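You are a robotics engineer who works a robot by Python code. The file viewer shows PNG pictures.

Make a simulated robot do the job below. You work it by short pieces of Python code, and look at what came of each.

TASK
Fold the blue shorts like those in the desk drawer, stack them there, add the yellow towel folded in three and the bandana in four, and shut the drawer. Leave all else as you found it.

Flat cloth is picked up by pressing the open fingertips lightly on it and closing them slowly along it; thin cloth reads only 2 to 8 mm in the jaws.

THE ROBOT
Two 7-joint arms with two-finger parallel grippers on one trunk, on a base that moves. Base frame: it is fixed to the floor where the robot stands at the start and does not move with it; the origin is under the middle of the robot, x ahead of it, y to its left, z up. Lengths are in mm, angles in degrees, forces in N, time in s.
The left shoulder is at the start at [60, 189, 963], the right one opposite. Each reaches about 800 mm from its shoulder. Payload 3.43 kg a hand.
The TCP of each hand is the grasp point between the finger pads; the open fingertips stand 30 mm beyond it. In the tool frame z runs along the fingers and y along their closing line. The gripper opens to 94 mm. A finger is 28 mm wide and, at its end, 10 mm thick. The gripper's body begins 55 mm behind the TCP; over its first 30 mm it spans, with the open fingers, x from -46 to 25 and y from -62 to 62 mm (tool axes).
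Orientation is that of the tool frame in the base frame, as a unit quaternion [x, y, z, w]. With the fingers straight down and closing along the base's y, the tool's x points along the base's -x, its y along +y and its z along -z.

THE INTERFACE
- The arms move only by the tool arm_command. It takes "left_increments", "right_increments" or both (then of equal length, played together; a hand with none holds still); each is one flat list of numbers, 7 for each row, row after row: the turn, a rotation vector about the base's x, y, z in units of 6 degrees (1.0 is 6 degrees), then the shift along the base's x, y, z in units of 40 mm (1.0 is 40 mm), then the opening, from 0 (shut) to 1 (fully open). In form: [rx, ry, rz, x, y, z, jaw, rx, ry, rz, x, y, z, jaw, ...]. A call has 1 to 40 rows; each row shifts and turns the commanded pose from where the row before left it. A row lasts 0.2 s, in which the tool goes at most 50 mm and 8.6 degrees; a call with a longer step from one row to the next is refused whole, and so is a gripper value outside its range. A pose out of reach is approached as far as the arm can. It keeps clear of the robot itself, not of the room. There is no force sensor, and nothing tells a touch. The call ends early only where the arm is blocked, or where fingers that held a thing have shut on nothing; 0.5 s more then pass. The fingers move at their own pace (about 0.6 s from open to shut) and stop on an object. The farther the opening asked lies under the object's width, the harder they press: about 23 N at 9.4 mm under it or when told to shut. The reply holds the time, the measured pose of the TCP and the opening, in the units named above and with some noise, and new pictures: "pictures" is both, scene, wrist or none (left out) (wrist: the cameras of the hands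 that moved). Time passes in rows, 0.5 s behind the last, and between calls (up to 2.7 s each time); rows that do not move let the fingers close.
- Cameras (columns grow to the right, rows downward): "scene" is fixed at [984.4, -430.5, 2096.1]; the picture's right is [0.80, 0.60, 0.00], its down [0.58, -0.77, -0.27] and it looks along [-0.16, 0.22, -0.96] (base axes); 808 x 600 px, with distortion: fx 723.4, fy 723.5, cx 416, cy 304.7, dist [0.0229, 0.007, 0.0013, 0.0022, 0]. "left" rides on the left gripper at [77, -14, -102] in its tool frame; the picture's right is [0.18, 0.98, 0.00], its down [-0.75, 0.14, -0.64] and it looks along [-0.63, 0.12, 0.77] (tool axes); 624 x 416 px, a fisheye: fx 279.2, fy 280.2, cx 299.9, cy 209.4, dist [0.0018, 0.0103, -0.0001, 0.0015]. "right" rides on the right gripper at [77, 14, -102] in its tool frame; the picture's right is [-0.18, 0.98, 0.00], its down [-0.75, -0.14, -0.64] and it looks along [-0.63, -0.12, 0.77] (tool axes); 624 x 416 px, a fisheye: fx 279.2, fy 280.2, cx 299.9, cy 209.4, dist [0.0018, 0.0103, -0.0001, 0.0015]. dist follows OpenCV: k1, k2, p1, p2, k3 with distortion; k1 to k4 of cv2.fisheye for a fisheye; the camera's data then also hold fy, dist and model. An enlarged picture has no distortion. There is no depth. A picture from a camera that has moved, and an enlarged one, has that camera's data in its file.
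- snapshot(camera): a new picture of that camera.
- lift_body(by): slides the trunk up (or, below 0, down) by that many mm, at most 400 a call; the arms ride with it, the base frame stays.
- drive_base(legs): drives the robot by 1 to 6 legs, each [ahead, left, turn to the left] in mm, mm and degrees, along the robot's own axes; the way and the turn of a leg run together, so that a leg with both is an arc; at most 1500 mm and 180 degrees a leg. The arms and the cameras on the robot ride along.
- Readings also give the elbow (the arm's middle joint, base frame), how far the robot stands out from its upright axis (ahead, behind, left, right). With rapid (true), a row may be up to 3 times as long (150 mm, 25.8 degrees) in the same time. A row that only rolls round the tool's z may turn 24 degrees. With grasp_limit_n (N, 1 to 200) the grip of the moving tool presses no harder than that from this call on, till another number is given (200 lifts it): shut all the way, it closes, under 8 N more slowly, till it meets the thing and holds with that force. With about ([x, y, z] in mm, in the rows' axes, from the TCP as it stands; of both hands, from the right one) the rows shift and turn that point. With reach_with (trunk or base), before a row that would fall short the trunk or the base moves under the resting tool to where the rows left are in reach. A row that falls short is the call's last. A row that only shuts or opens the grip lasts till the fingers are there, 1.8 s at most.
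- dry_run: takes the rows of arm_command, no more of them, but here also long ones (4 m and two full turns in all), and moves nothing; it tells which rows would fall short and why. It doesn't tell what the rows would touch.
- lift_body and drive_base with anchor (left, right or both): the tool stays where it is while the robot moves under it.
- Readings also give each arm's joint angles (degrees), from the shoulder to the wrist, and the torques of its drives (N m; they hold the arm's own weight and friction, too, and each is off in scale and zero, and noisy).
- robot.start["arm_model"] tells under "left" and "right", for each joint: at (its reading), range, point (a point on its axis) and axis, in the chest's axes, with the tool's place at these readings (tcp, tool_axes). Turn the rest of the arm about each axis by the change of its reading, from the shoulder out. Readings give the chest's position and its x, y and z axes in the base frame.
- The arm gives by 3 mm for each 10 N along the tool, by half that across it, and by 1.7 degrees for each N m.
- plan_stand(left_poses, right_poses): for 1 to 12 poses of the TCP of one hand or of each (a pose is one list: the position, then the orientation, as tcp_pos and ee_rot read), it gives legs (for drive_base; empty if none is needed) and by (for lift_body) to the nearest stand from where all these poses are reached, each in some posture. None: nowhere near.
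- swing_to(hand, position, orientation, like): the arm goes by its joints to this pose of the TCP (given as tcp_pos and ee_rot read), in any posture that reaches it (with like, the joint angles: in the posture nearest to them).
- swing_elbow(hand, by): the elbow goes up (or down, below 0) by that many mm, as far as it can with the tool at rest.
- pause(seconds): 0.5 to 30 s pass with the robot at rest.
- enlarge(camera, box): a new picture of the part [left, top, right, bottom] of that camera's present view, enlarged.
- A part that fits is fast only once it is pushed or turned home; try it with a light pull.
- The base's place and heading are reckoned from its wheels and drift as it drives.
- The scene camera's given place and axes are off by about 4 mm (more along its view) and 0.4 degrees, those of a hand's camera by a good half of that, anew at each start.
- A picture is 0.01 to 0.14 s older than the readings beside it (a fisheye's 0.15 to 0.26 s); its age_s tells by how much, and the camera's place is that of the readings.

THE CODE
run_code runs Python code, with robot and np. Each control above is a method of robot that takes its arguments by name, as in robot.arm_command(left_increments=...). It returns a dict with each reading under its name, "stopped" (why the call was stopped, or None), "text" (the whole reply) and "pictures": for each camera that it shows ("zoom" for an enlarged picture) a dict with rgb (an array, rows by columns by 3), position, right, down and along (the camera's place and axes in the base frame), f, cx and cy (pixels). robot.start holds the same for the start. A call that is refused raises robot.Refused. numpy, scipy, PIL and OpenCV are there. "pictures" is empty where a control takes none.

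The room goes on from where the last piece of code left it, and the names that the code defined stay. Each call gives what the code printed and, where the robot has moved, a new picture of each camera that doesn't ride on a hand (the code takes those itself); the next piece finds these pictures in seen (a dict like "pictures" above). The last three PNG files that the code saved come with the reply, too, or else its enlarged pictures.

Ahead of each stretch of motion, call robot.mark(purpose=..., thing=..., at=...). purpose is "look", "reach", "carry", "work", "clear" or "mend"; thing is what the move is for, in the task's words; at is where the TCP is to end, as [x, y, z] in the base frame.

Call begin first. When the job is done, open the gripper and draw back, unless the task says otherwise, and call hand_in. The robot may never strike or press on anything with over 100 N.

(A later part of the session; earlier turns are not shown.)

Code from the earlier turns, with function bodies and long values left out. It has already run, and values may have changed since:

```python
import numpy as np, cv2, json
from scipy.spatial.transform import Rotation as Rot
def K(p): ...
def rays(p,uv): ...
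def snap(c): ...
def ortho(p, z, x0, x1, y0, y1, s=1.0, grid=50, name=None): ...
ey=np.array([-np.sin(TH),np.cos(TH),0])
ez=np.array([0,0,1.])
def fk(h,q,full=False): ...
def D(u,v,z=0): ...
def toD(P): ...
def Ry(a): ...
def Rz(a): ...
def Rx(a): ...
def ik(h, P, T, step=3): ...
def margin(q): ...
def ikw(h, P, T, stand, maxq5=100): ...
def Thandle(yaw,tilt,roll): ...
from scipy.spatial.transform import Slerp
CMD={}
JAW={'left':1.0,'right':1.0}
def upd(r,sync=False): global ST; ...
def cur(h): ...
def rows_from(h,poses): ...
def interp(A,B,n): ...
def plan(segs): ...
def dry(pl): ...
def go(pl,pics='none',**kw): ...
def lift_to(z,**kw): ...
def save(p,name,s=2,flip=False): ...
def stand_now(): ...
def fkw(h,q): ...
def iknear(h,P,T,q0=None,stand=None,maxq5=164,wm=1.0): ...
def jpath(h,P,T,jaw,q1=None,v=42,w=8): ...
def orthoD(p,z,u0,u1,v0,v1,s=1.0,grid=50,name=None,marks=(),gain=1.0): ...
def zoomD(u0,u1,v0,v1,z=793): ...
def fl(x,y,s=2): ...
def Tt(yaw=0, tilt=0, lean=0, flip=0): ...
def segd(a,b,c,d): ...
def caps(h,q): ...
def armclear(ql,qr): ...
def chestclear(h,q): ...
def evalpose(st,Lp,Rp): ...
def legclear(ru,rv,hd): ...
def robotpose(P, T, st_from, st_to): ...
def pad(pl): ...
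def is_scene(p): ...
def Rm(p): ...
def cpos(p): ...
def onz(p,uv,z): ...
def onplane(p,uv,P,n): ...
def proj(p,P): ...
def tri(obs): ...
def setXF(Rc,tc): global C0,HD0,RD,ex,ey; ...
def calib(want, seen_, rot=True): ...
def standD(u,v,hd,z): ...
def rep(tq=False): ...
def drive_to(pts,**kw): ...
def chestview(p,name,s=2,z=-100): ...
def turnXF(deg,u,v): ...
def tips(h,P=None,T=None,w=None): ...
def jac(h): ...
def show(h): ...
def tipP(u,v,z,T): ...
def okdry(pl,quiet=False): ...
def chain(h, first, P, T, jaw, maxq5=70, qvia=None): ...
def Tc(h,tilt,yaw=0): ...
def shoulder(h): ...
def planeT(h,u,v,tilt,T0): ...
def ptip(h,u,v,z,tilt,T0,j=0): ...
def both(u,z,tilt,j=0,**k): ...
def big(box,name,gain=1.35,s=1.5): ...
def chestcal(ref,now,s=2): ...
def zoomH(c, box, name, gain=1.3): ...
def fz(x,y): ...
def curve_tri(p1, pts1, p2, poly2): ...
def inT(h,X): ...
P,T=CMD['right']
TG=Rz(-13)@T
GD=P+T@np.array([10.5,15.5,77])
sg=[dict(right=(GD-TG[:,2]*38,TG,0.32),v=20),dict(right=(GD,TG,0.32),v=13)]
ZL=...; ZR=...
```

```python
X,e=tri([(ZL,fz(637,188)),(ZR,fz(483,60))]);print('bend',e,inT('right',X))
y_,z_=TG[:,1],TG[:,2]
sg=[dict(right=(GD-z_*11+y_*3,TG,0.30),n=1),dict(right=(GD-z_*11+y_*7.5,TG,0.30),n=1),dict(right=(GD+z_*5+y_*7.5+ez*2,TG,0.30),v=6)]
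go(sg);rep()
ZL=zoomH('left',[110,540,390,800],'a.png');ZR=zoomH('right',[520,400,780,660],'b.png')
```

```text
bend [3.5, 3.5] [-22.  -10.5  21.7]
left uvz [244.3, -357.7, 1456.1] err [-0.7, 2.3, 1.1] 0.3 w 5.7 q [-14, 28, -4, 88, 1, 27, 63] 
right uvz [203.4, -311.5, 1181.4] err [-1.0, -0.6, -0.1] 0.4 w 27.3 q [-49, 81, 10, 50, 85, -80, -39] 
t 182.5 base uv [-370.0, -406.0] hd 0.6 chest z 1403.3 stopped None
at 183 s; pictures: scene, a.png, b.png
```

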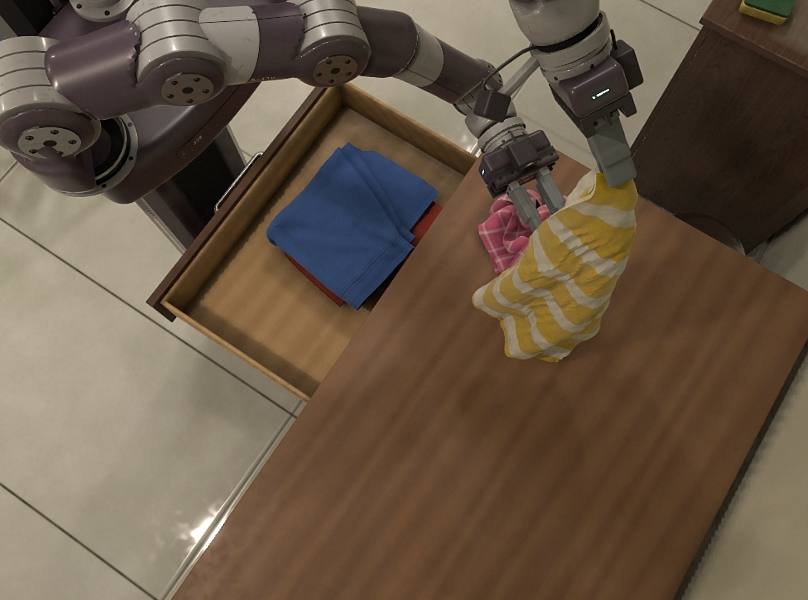

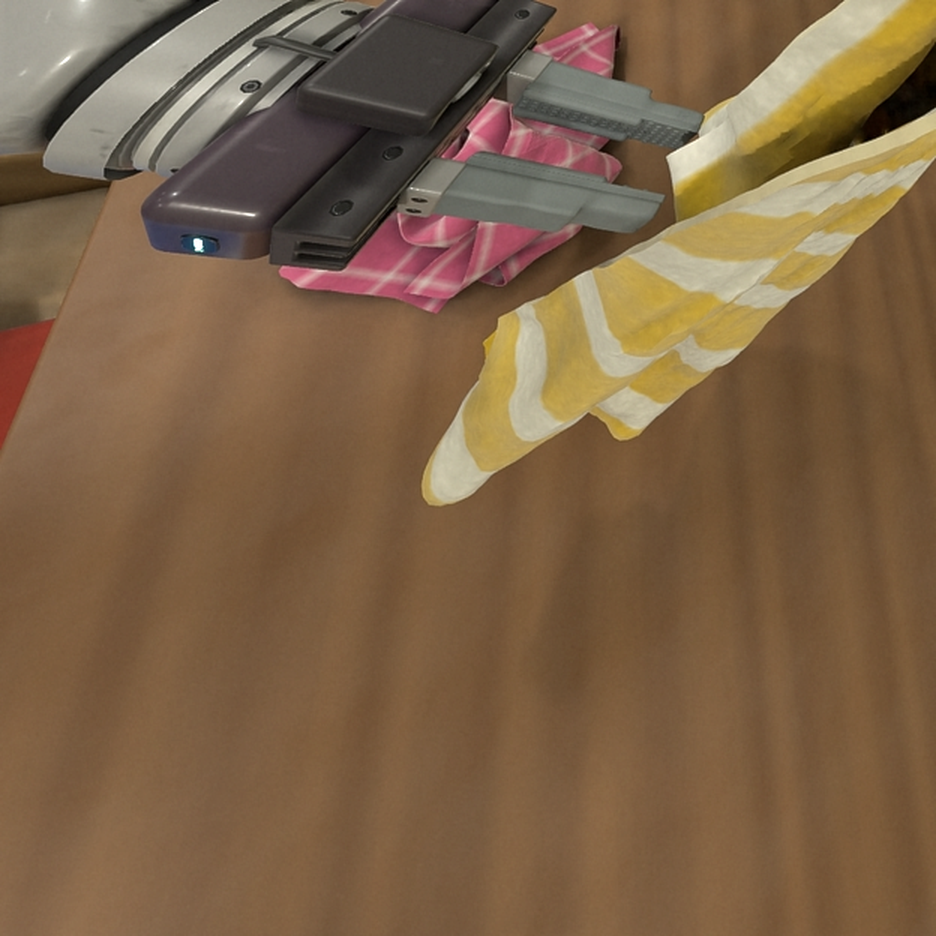

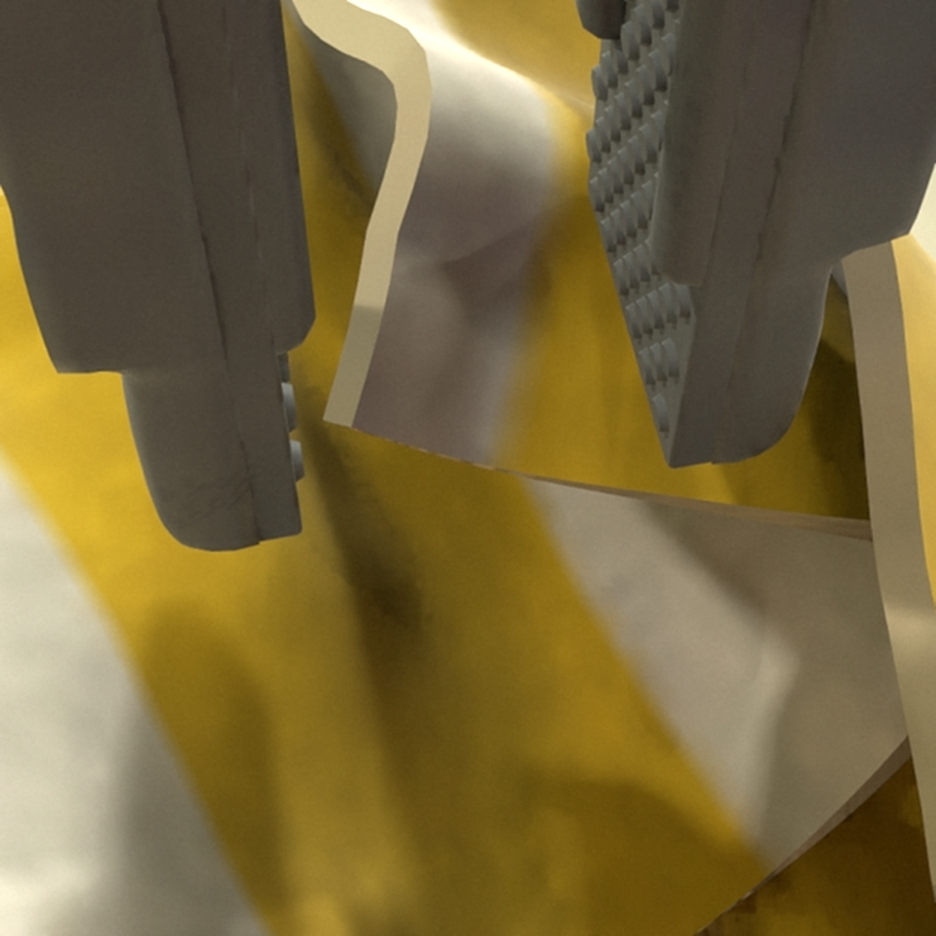

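```python
Pq=CMD['right'][0]
go([dict(right=(Pq-y_*9+ez*2,TG,0.52),n=3)]);rep()
ZL=zoomH('left',[110,540,390,800],'a.png');ZR=zoomH('right',[520,400,780,660],'b.png')
```

```text
left uvz [244.3, -357.8, 1456.1] err [-0.7, 2.2, 1.1] 0.3 w 5.7 q [-14, 28, -4, 88, 1, 27, 63] 
right uvz [199.0, -320.5, 1183.4] err [-0.9, -1.7, -0.1] 0.1 w 49.4 q [-48, 78, 12, 54, 84, -80, -36] 
t 186.7 base uv [-370.0, -406.0] hd 0.6 chest z 1403.3 stopped None
at 187 s; pictures: scene, a.png, b.png
```

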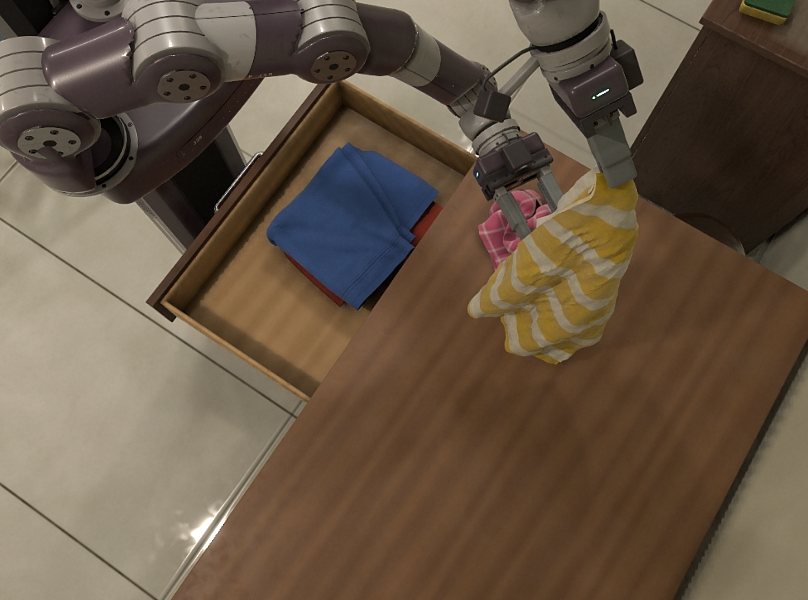

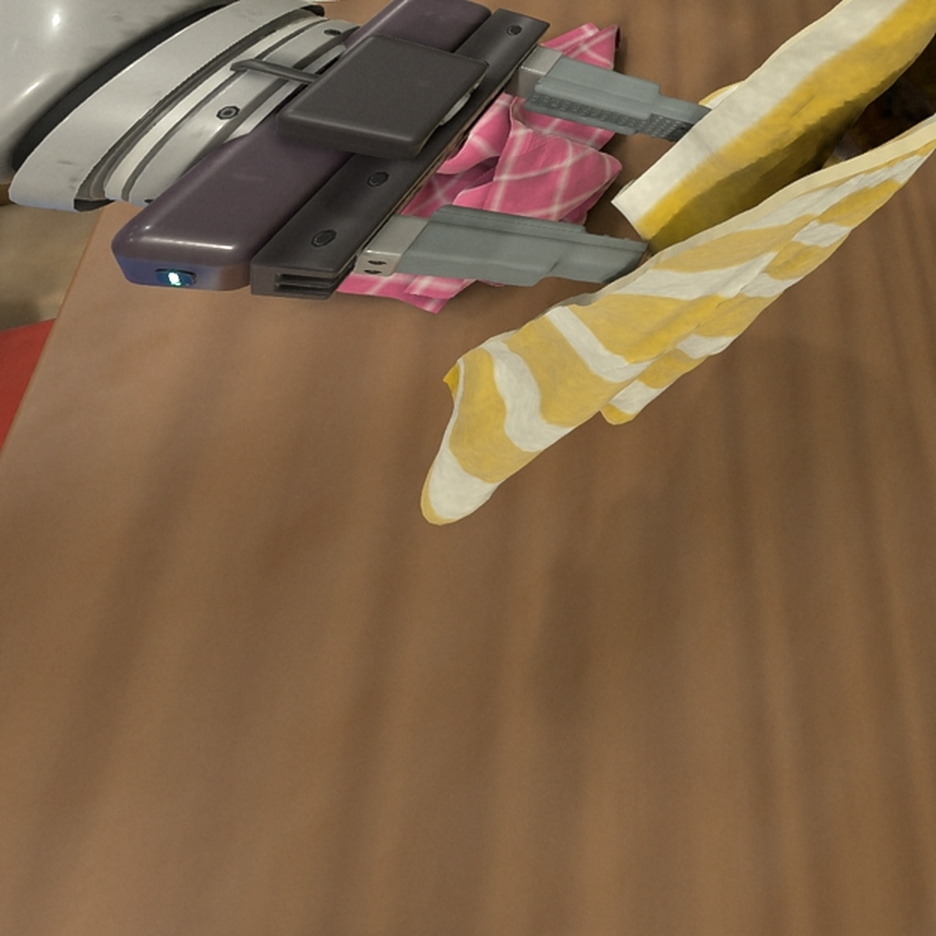

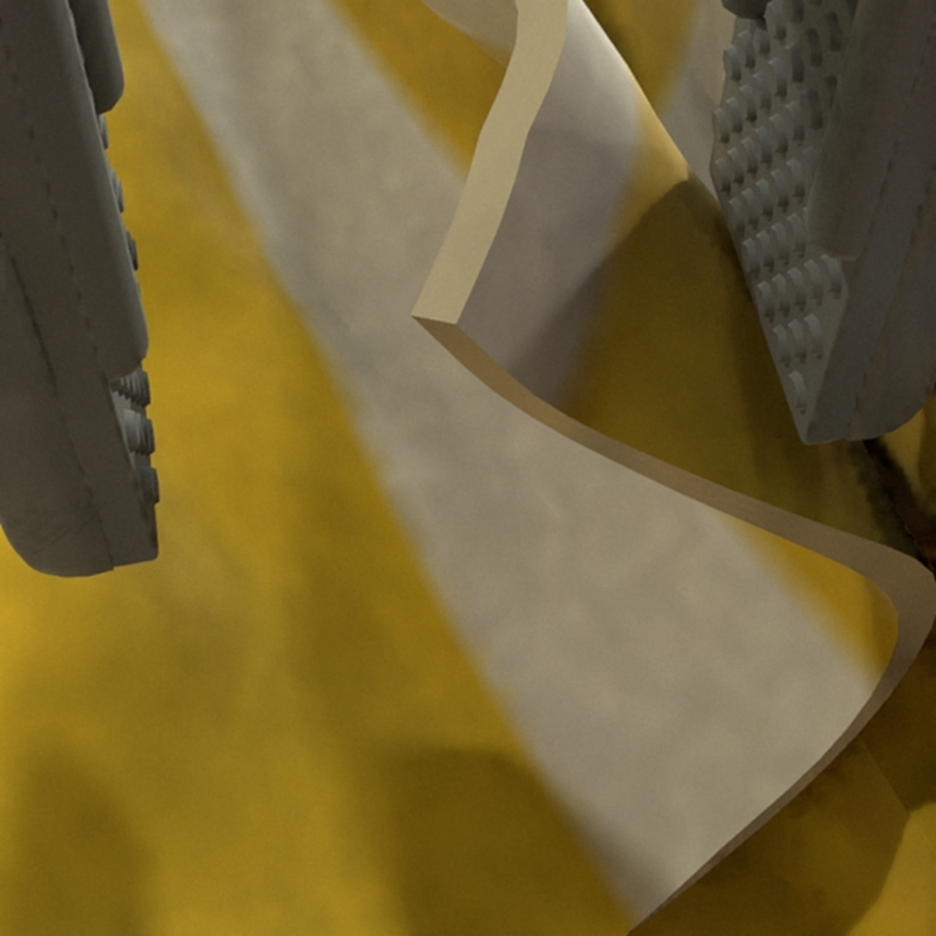

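```python
Pq=CMD['right'][0]
go([dict(right=(Pq-y_*9,TG,0.0),n=4),dict(right=(None,None,0),n=1)]);rep()
RC=snap('right');LC=snap('left');save(RC,'right.png',2,True);save(LC,'left.png',2,True)
```

```text
left uvz [244.3, -357.8, 1456.1] err [-0.7, 2.2, 1.1] 0.3 w 5.7 q [-14, 28, -4, 88, 1, 27, 63] 
right uvz [194.7, -327.1, 1183.3] err [-0.6, -0.5, -0.2] 0.4 w 4.2 q [-48, 76, 14, 56, 84, -80, -34] 
t 190.4 base uv [-370.0, -406.0] hd 0.6 chest z 1403.3 stopped None
at 191 s; pictures: scene, right.png, left.png
```

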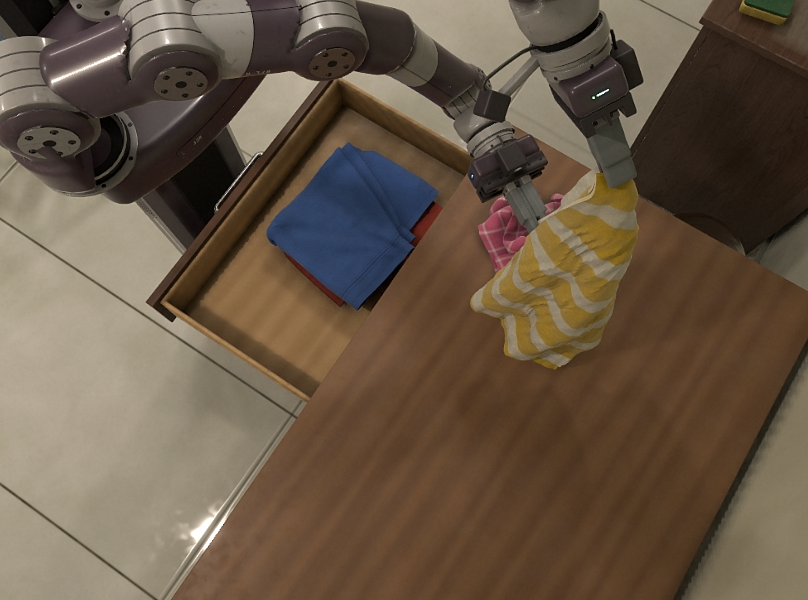

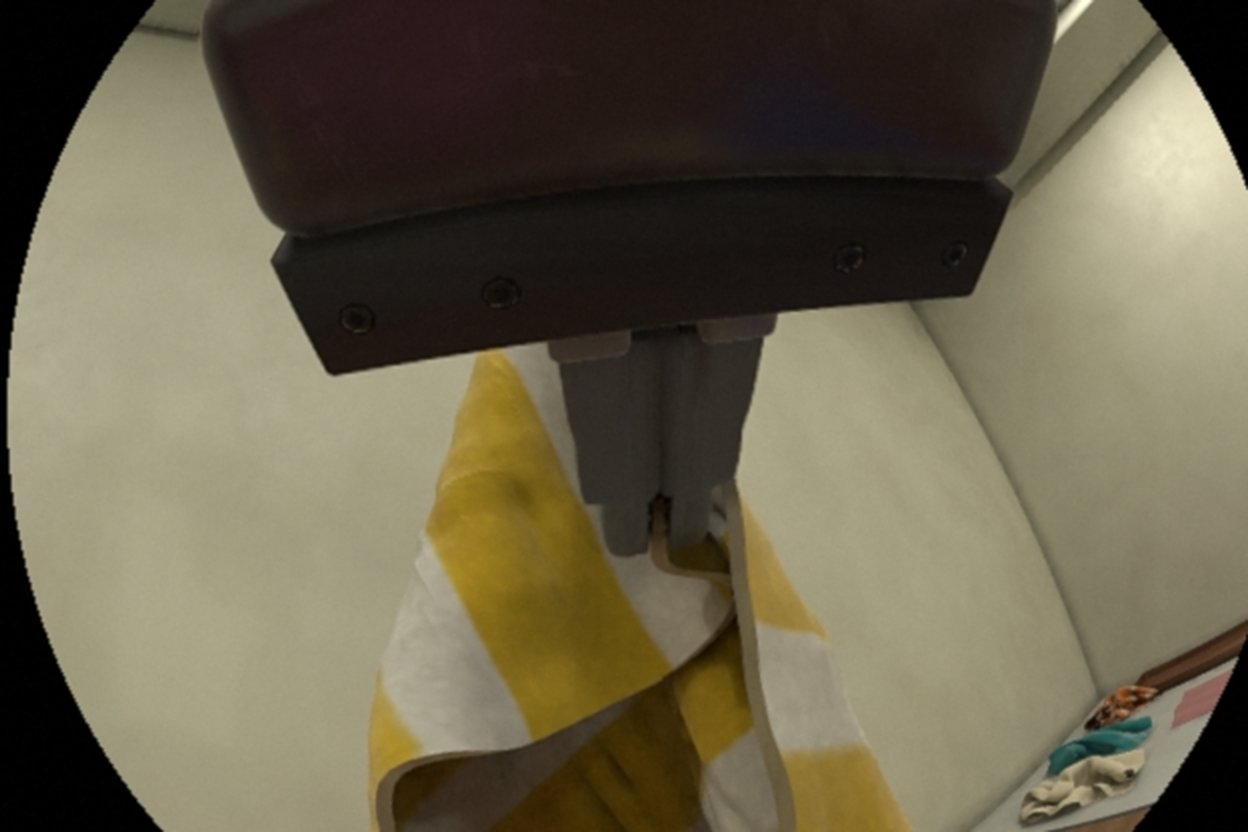

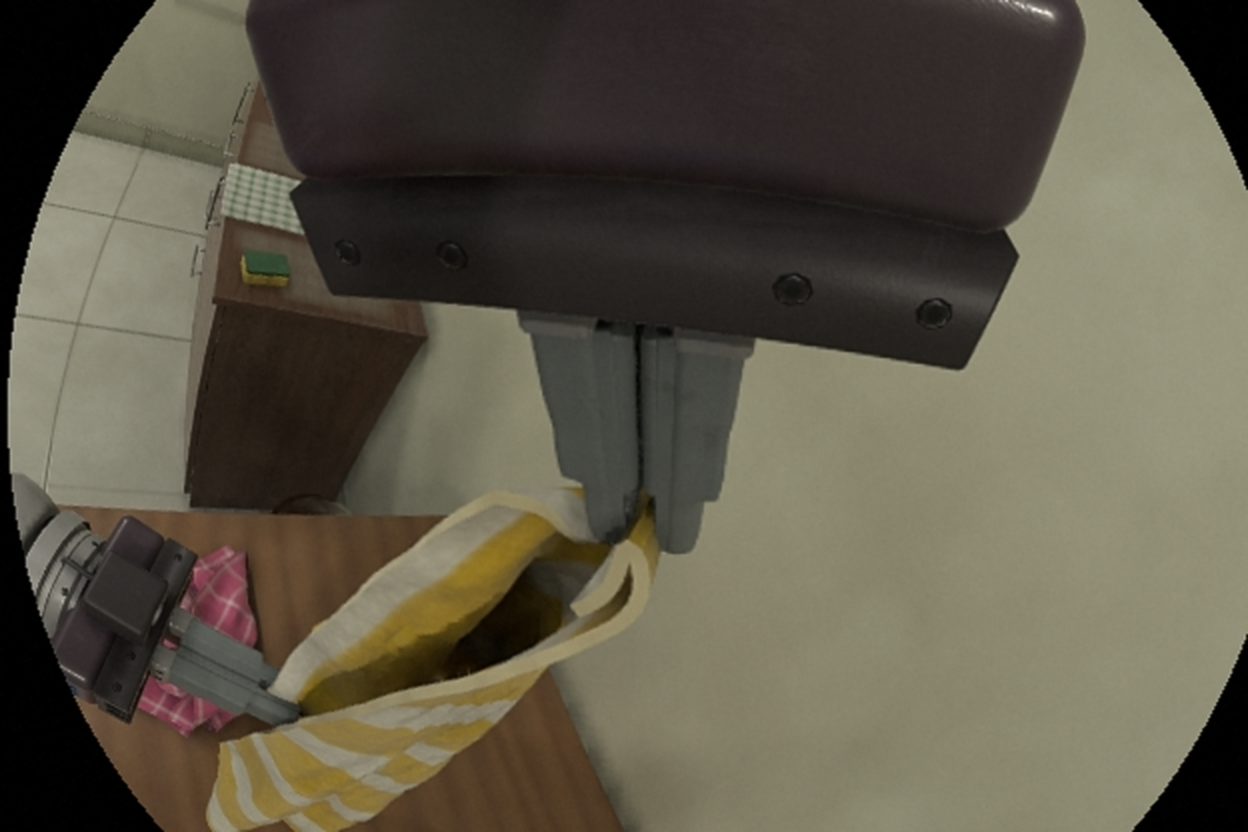

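```python
def tipof(p): return p[0]+p[1][:,2]*27
def resample(path,start,n):
    pts=[start]+path; m=len(pts)-1; sl=Slerp(np.arange(m+1),Rot.from_matrix([p[1] for p in pts])); out=[]
    for k in range(1,n+1):
        t=k/n*m; i=min(int(t),m-1); f=t-i
        out.append((pts[i][0]*(1-f)+pts[i+1][0]*f,sl(t).as_matrix(),pts[i][2]*(1-f)+pts[i+1][2]*f))
    return out
def st0(h): return (CMD[h][0],CMD[h][1],JAW[h])
EL=ptip('left',175,-278,1365,36,Tt(-90,0)); ER=ptip('right',175,-532,1365,36,Tt(90,0))
qr=ikw('right',ER[0],ER[1],stand_now(),60); ql=ikw('left',EL[0],EL[1],stand_now(),60); print(ql,qr)
rp=jpath('right',ER[0],ER[1],0,qr,v=34); lp=jpath('left',EL[0],EL[1],0,ql,v=34)
n=max(len(rp),len(lp)); rp=resample(rp,st0('right'),n); lp=resample(lp,st0('left'),n)
for a_,b_ in zip(lp,rp): print(toD(tipof(a_)).round().tolist(),toD(tipof(b_)).round().tolist(),round(np.linalg.norm(tipof(a_)-tipof(b_))))
print(np.linalg.norm(tipof(st0('left'))-tipof(st0('right'))),okdry({'left':lp,'right':rp}))
```

```text
[ -8.  12.   9. 108.  -0.  15. -83.] [ -7.  10.  11. 108.   0.  15. -82.]
[259.0, -360.0, 1431.0] [241.0, -335.0, 1197.0] 237
[256.0, -355.0, 1428.0] [260.0, -332.0, 1212.0] 217
[252.0, -351.0, 1424.0] [277.0, -329.0, 1228.0] 199
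[248.0, -346.0, 1421.0] [292.0, -328.0, 1244.0] 183
[245.0, -341.0, 1417.0] [304.0, -328.0, 1259.0] 170
[241.0, -337.0, 1414.0] [313.0, -330.0, 1274.0] 158
[237.0, -332.0, 1410.0] [319.0, -333.0, 1288.0] 148
[232.0, -328.0, 1407.0] [323.0, -338.0, 1300.0] 140
[228.0, -324.0, 1403.0] [323.0, -344.0, 1312.0] 134
[224.0, -319.0, 1400.0] [322.0, -353.0, 1322.0] 129
[219.0, -315.0, 1396.0] [317.0, -363.0, 1332.0] 127
[215.0, -311.0, 1393.0] [310.0, -375.0, 1339.0] 127
[210.0, -306.0, 1389.0] [301.0, -388.0, 1346.0] 130
[206.0, -302.0, 1386.0] [289.0, -404.0, 1351.0] 136
[201.0, -298.0, 1382.0] [275.0, -421.0, 1355.0] 147
[196.0, -294.0, 1379.0] [259.0, -440.0, 1358.0] 161
[191.0, -290.0, 1375.0] [241.0, -461.0, 1361.0] 179
[186.0, -286.0, 1372.0] [221.0, -483.0, 1362.0] 201
[180.0, -282.0, 1368.0] [199.0, -507.0, 1364.0] 226
[175.0, -278.0, 1365.0] [175.0, -532.0, 1365.0] 254
258.7128066998396 True
at 192 s; pictures: scene
```

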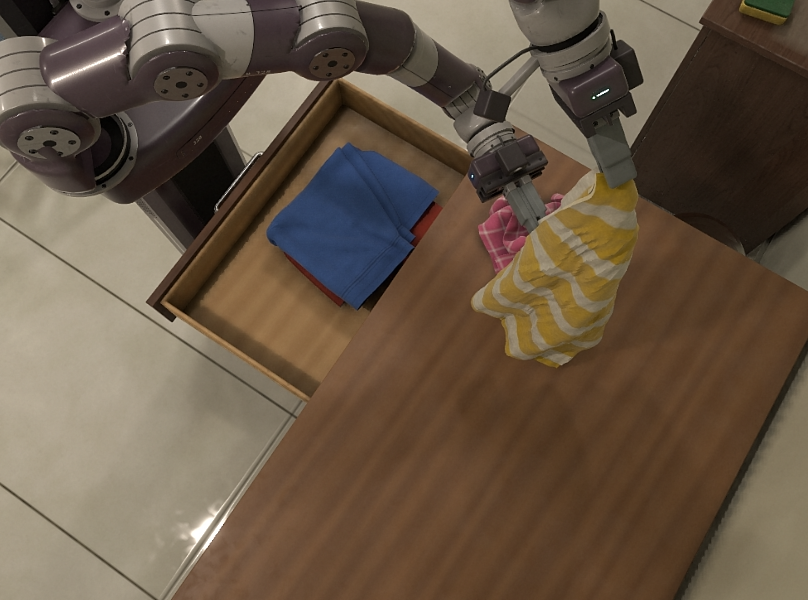

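```python
Ta_=Tt(-5,78); Tb_=Tt(18,66)
rp=chain('right',[dict(right=(tipP(170,-385,1205,Ta_),Ta_,0),v=24),dict(right=(tipP(140,-470,1255,Tb_),Tb_,0),v=26)],ER[0],ER[1],0)
n=len(rp); lp=resample(jpath('left',EL[0],EL[1],0,ql,v=34),st0('left'),max(n,19)); rp=resample(rp,st0('right'),max(n,19))
for a_,b_ in zip(lp,rp): print(toD(tipof(a_)).round().tolist(),toD(tipof(b_)).round().tolist(),round(np.linalg.norm(tipof(a_)-tipof(b_))))
print(okdry({'left':lp,'right':rp}))
```

```text
via q [-13.  13.  44. 117.  -4. -60.   0.]
[259.0, -360.0, 1431.0] [207.0, -351.0, 1187.0] 250
[256.0, -355.0, 1428.0] [195.0, -363.0, 1193.0] 243
[252.0, -351.0, 1424.0] [183.0, -374.0, 1199.0] 237
[248.0, -346.0, 1421.0] [170.0, -385.0, 1205.0] 233
[245.0, -341.0, 1417.0] [164.0, -402.0, 1215.0] 226
[241.0, -337.0, 1414.0] [159.0, -419.0, 1225.0] 222
[237.0, -332.0, 1410.0] [153.0, -436.0, 1235.0] 220
[232.0, -328.0, 1407.0] [146.0, -453.0, 1245.0] 222
[228.0, -324.0, 1403.0] [140.0, -470.0, 1255.0] 226
[224.0, -319.0, 1400.0] [151.0, -475.0, 1259.0] 222
[219.0, -315.0, 1396.0] [161.0, -480.0, 1264.0] 219
[215.0, -311.0, 1393.0] [170.0, -485.0, 1271.0] 218
[210.0, -306.0, 1389.0] [176.0, -491.0, 1279.0] 218
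[206.0, -302.0, 1386.0] [181.0, -496.0, 1288.0] 219
[201.0, -298.0, 1382.0] [185.0, -503.0, 1298.0] 222
[196.0, -294.0, 1379.0] [187.0, -509.0, 1310.0] 226
[191.0, -290.0, 1375.0] [186.0, -515.0, 1322.0] 231
[186.0, -286.0, 1372.0] [184.0, -521.0, 1336.0] 238
[180.0, -282.0, 1368.0] [181.0, -526.0, 1350.0] 245
[175.0, -278.0, 1365.0] [175.0, -532.0, 1365.0] 254
True
at 192 s; pictures: scene
```

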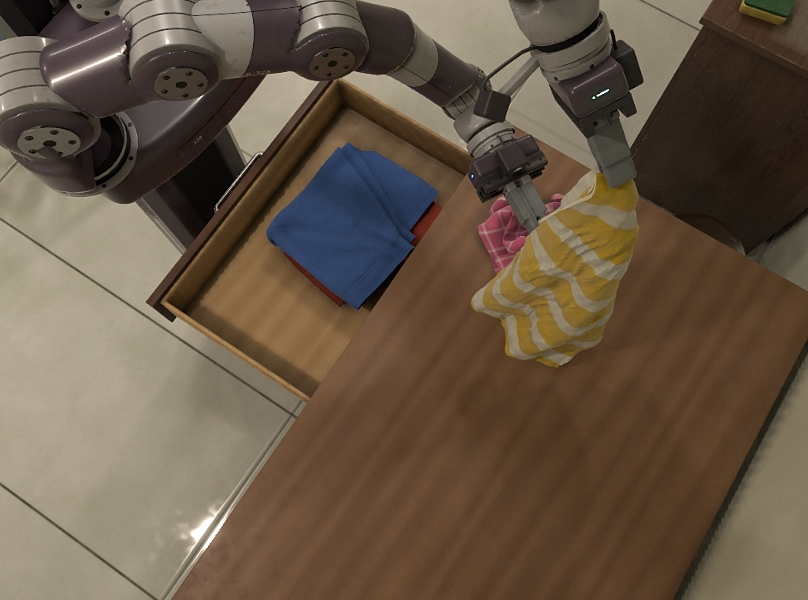

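```python
n=len(lp); off=-ey*25+ez*20
pl={h:[(p+off*(k+1)/n,t,j) for k,(p,t,j) in enumerate(pp)] for h,pp in (('left',lp),('right',rp))}
if okdry(pl):
    robot.mark(purpose='work',thing='yellow towel',at=pl['right'][-1][0].tolist())
    go(pl);rep()
    RC=snap('right');LC=snap('left');save(RC,'right.png',2,True);save(LC,'left.png',2,True)
```

```text
DRY 20 right hand would fall short: row 18 (row 18: the arm can't take that pose from this posture; short by 12.0 mm and 5.0 degrees; another posture of the arm reaches the last pose; with reach_with the robot looks for a place from which the rows are in reach)
at 192 s; pictures: scene
```

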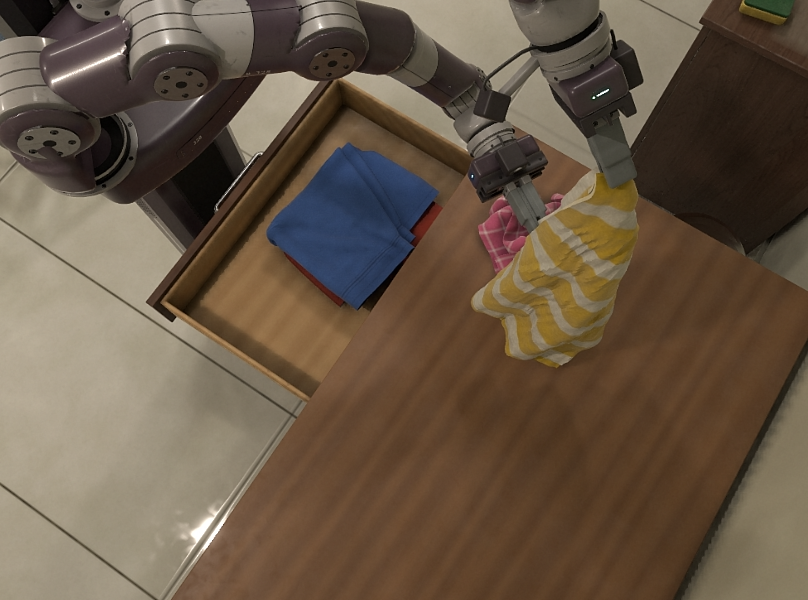

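```python
EL=ptip('left',175,-303,1385,34,Tt(-90,0)); ER=ptip('right',175,-557,1385,34,Tt(90,0))
Tb_=Tt(15,66)
rp=chain('right',[dict(right=(tipP(170,-385,1205,Ta_),Ta_,0),v=24),dict(right=(tipP(140,-475,1260,Tb_),Tb_,0),v=26)],ER[0],ER[1],0)
n=max(len(rp),19); lp=resample(jpath('left',EL[0],EL[1],0,ikw('left',EL[0],EL[1],stand_now(),60),v=34),st0('left'),n); rp=resample(rp,st0('right'),n)
print([round(np.linalg.norm(tipof(a_)-tipof(b_))) for a_,b_ in zip(lp,rp)])
pl={'left':lp,'right':rp}
if okdry(pl):
    robot.mark(purpose='work',thing='yellow towel',at=pl['right'][-1][0].tolist())
    go(pl);rep()
    RC=snap('right');LC=snap('left');save(RC,'right.png',2,True);save(LC,'left.png',2,True)
```

```text
via q [-15.  14.  42. 119.   0. -60.  -0.]
[251, 245, 240, 236, 228, 223, 220, 221, 224, 219, 216, 214, 213, 214, 216, 220, 226, 234, 243, 254]
left uvz [159.3, -301.4, 1409.0] err [-0.8, -1.0, 1.6] 0.2 w 3.9 q [-10, 14, 3, 107, 0, 23, -81] 
right uvz [157.6, -559.2, 1408.4] err [-2.3, -1.0, 1.0] 0.4 w 3.6 q [-4, 10, 8, 106, 1, 22, -86] 
t 196.1 base uv [-370.0, -406.0] hd 0.6 chest z 1403.2 stopped None
at 196 s; pictures: scene, right.png, left.png
```

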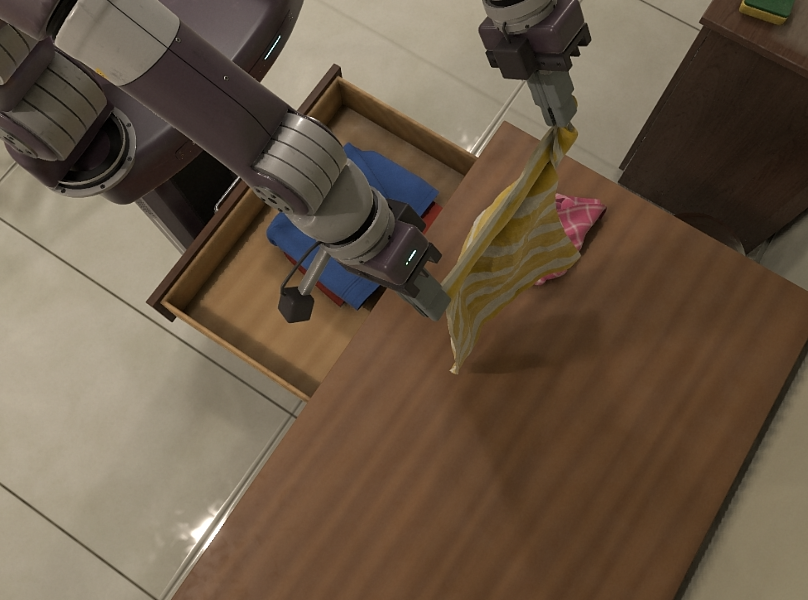

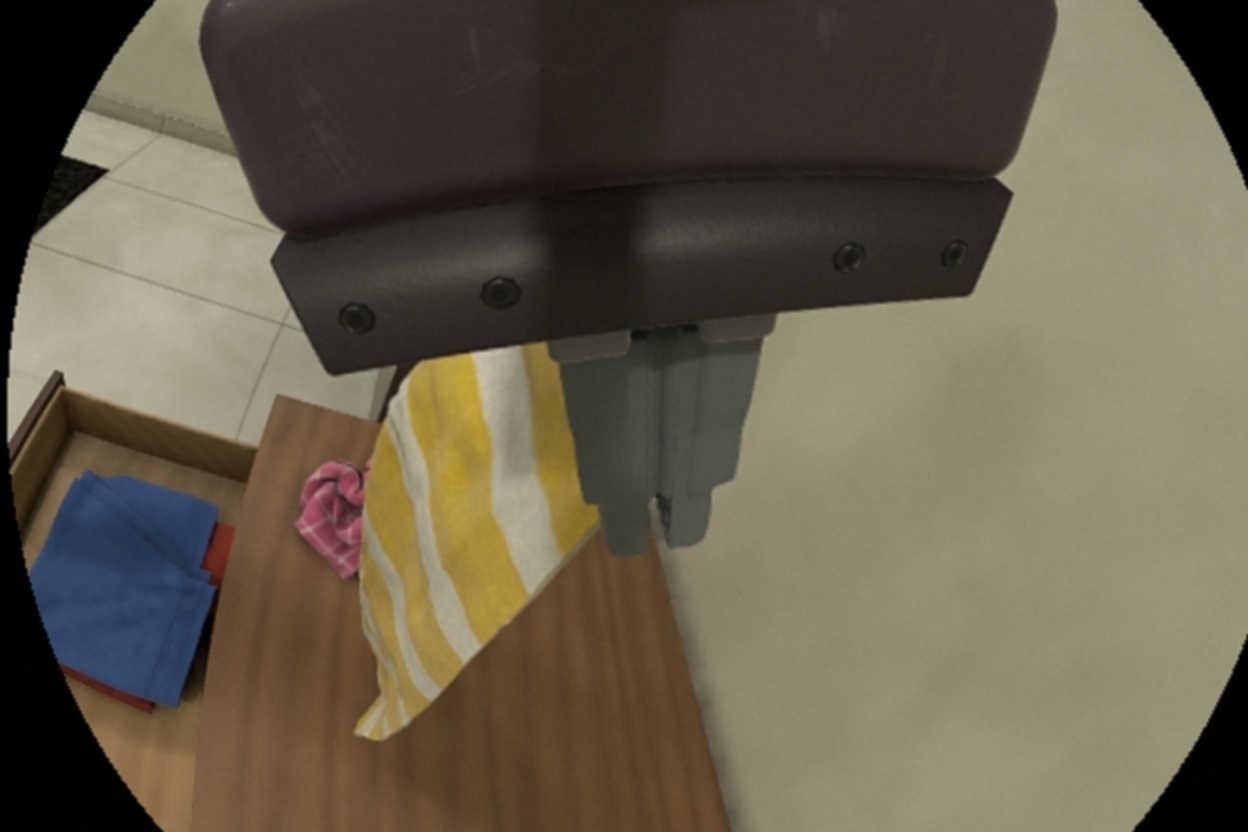

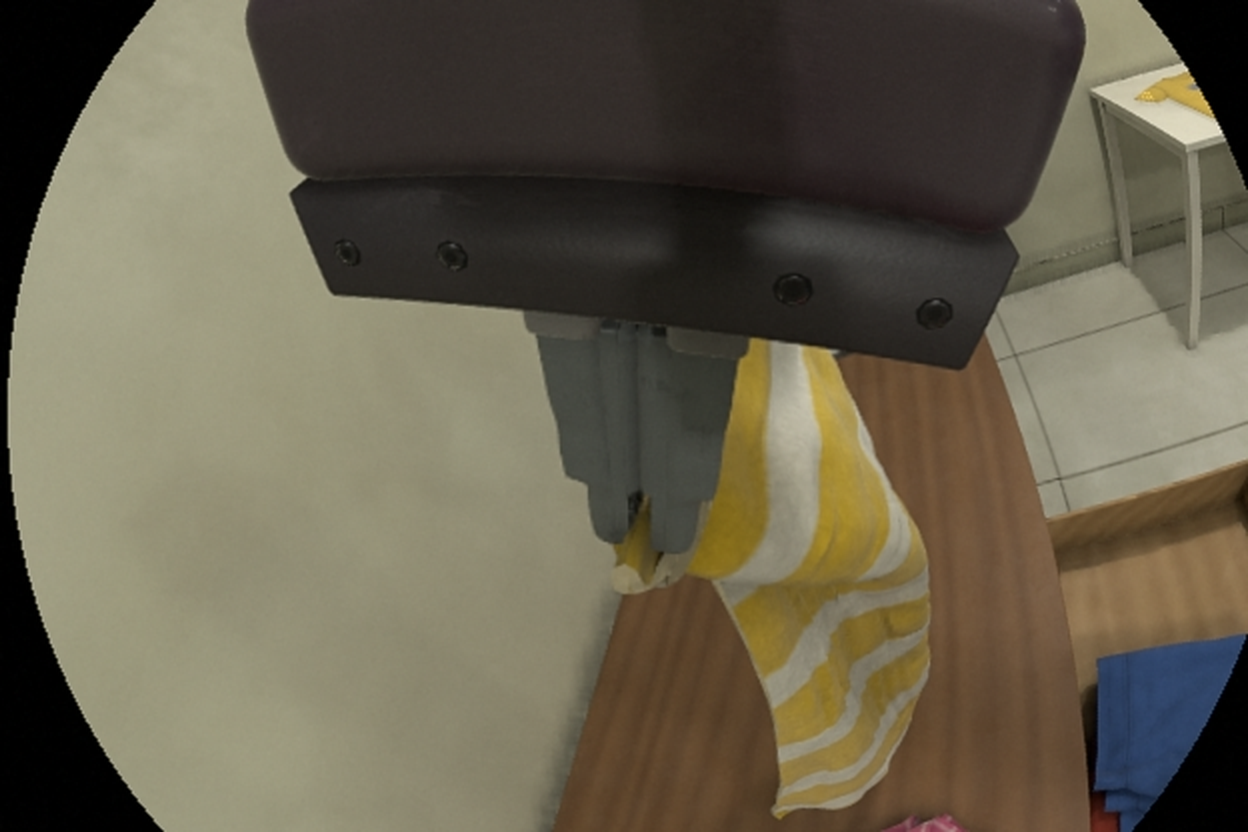

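```python
z1=big([400,90,620,390],'a.png',1.3,1.5)
RC=snap('right');LC=snap('left');S6=snap('scene')
ZR=zoomH('right',[520,420,780,680],'b.png');ZL=zoomH('left',[520,420,780,680],'c.png')
```

```text
at 200 s; pictures: a.png, b.png, c.png
```

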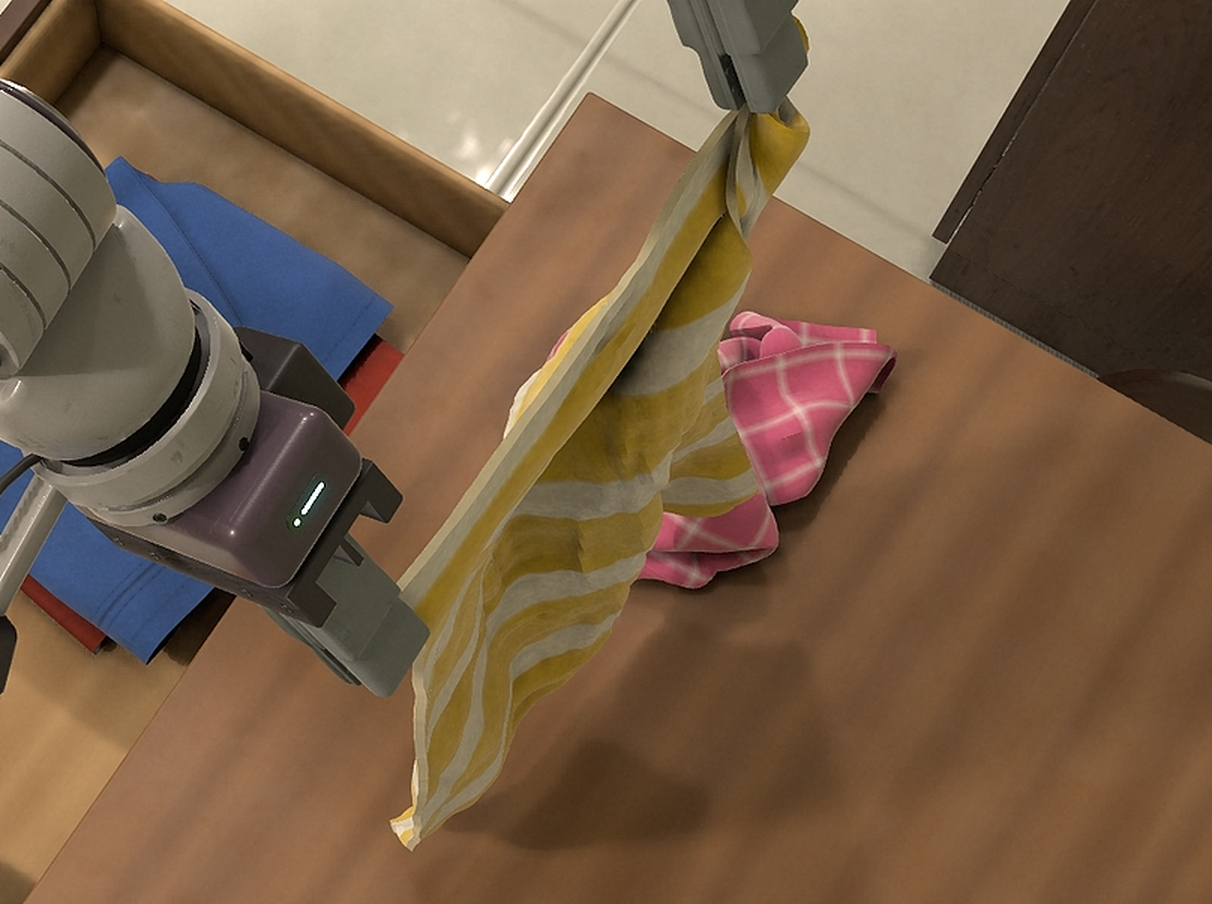

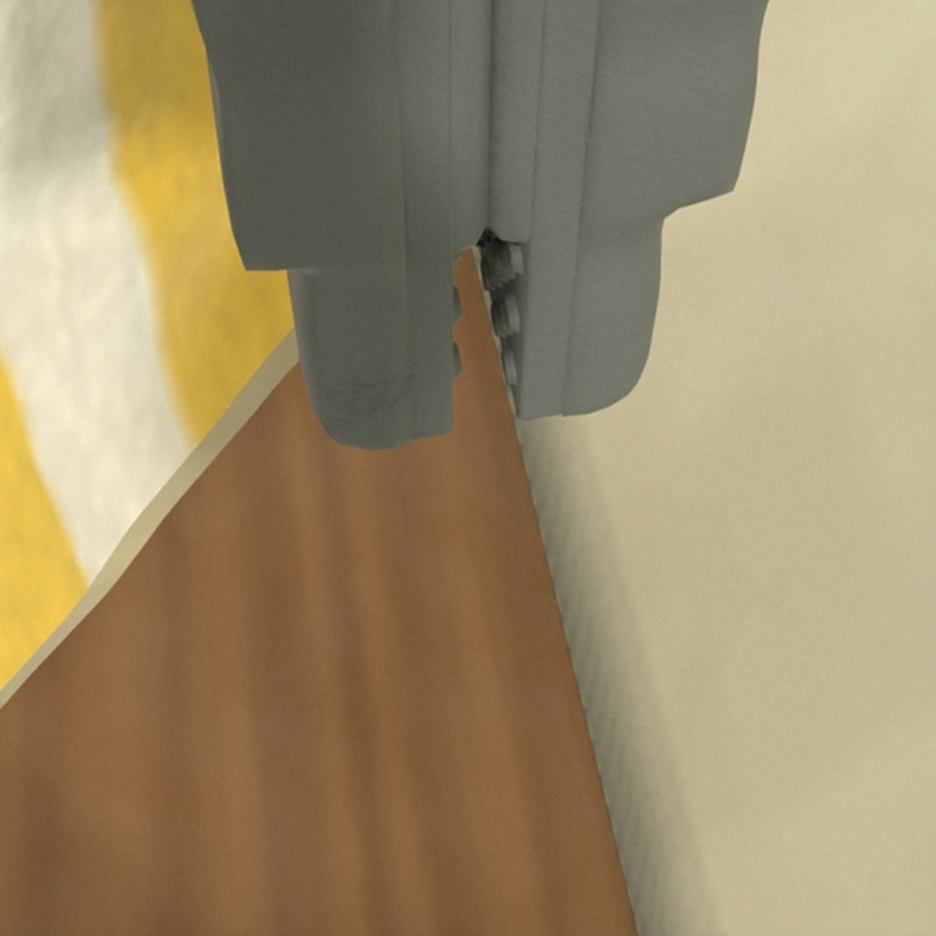

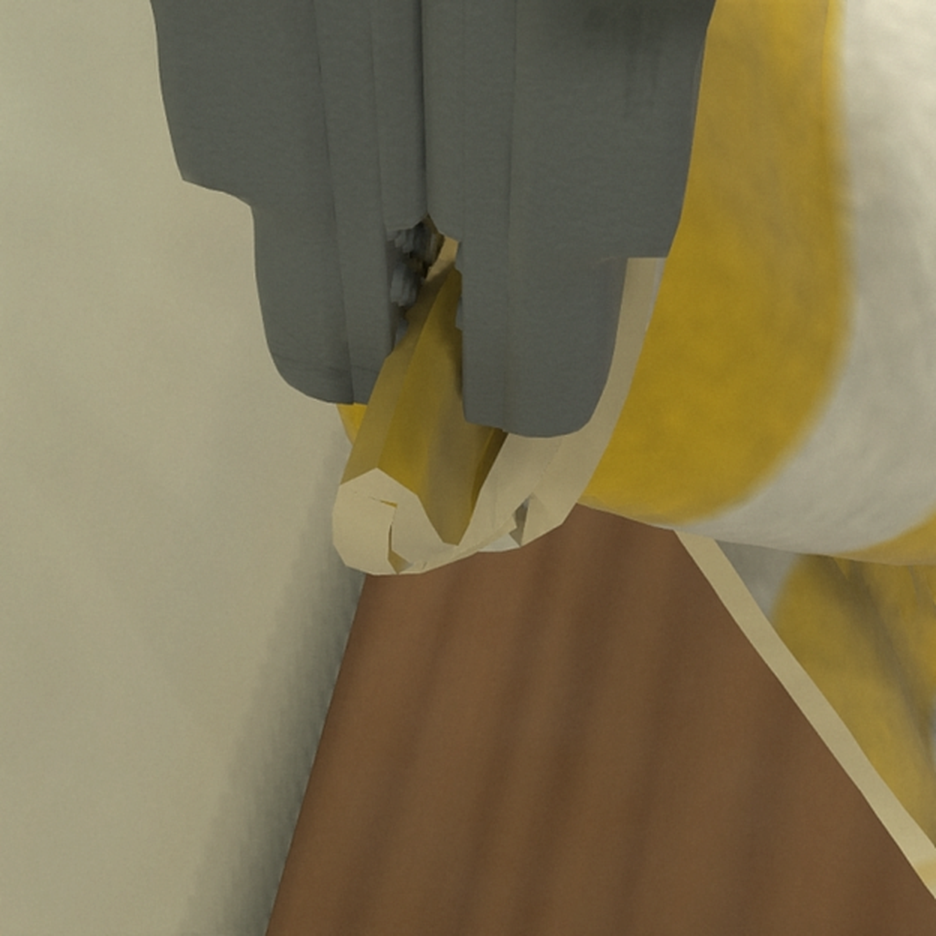

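```python
P,T=CMD['left']
path=[(P-ey*4*min(1,k/3),T@Rz(-235*k/12),0) for k in range(1,13)]
print((T@Rz(-90))[:,0].round(2),T[:,0].round(2))
r=robot.dry_run(left_increments=rows_from('left',path));print(r['text'])
```

```text
[-0.83 -0.03 -0.55] [ 0.03  0.99 -0.1 ]
every row is in reach
at 202 s; pictures: scene
```

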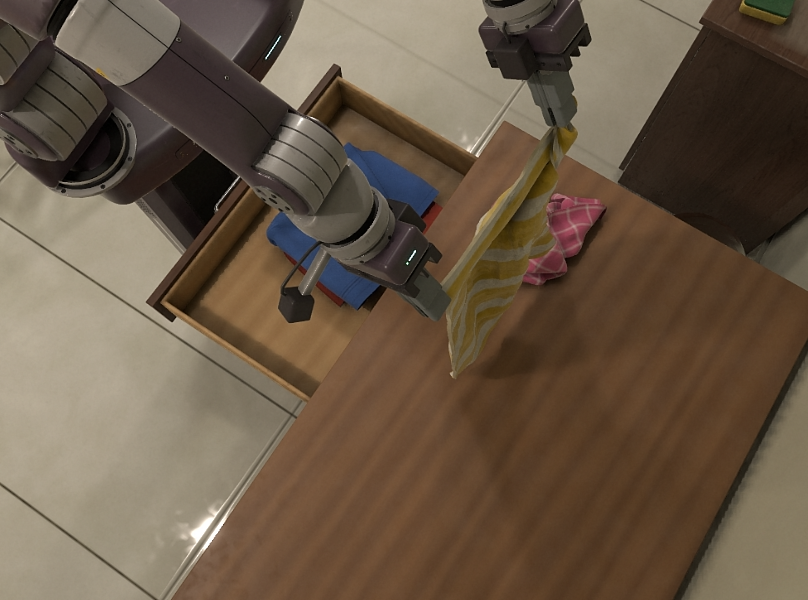

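```python
robot.mark(purpose='mend',thing='yellow towel',at=path[-1][0].tolist())
go({'left':path});rep()
z1=big([400,70,640,400],'a.png',1.3,1.5)
RC=snap('right');LC=snap('left');save(RC,'right.png',2,True);save(LC,'left.png',2,True)
```

```text
left uvz [159.6, -303.6, 1408.3] err [-0.6, 0.8, 0.9] 0.4 w 3.6 q [-11, 12, 6, 105, 0, 23, 155] 
right uvz [158.8, -560.1, 1407.3] err [-1.1, -1.9, -0.1] 0.1 w 3.6 q [-4, 10, 8, 106, 0, 22, -85] 
t 205.2 base uv [-370.0, -406.0] hd 0.6 chest z 1403.2 stopped None
at 206 s; pictures: scene, a.png, right.png, left.png
```

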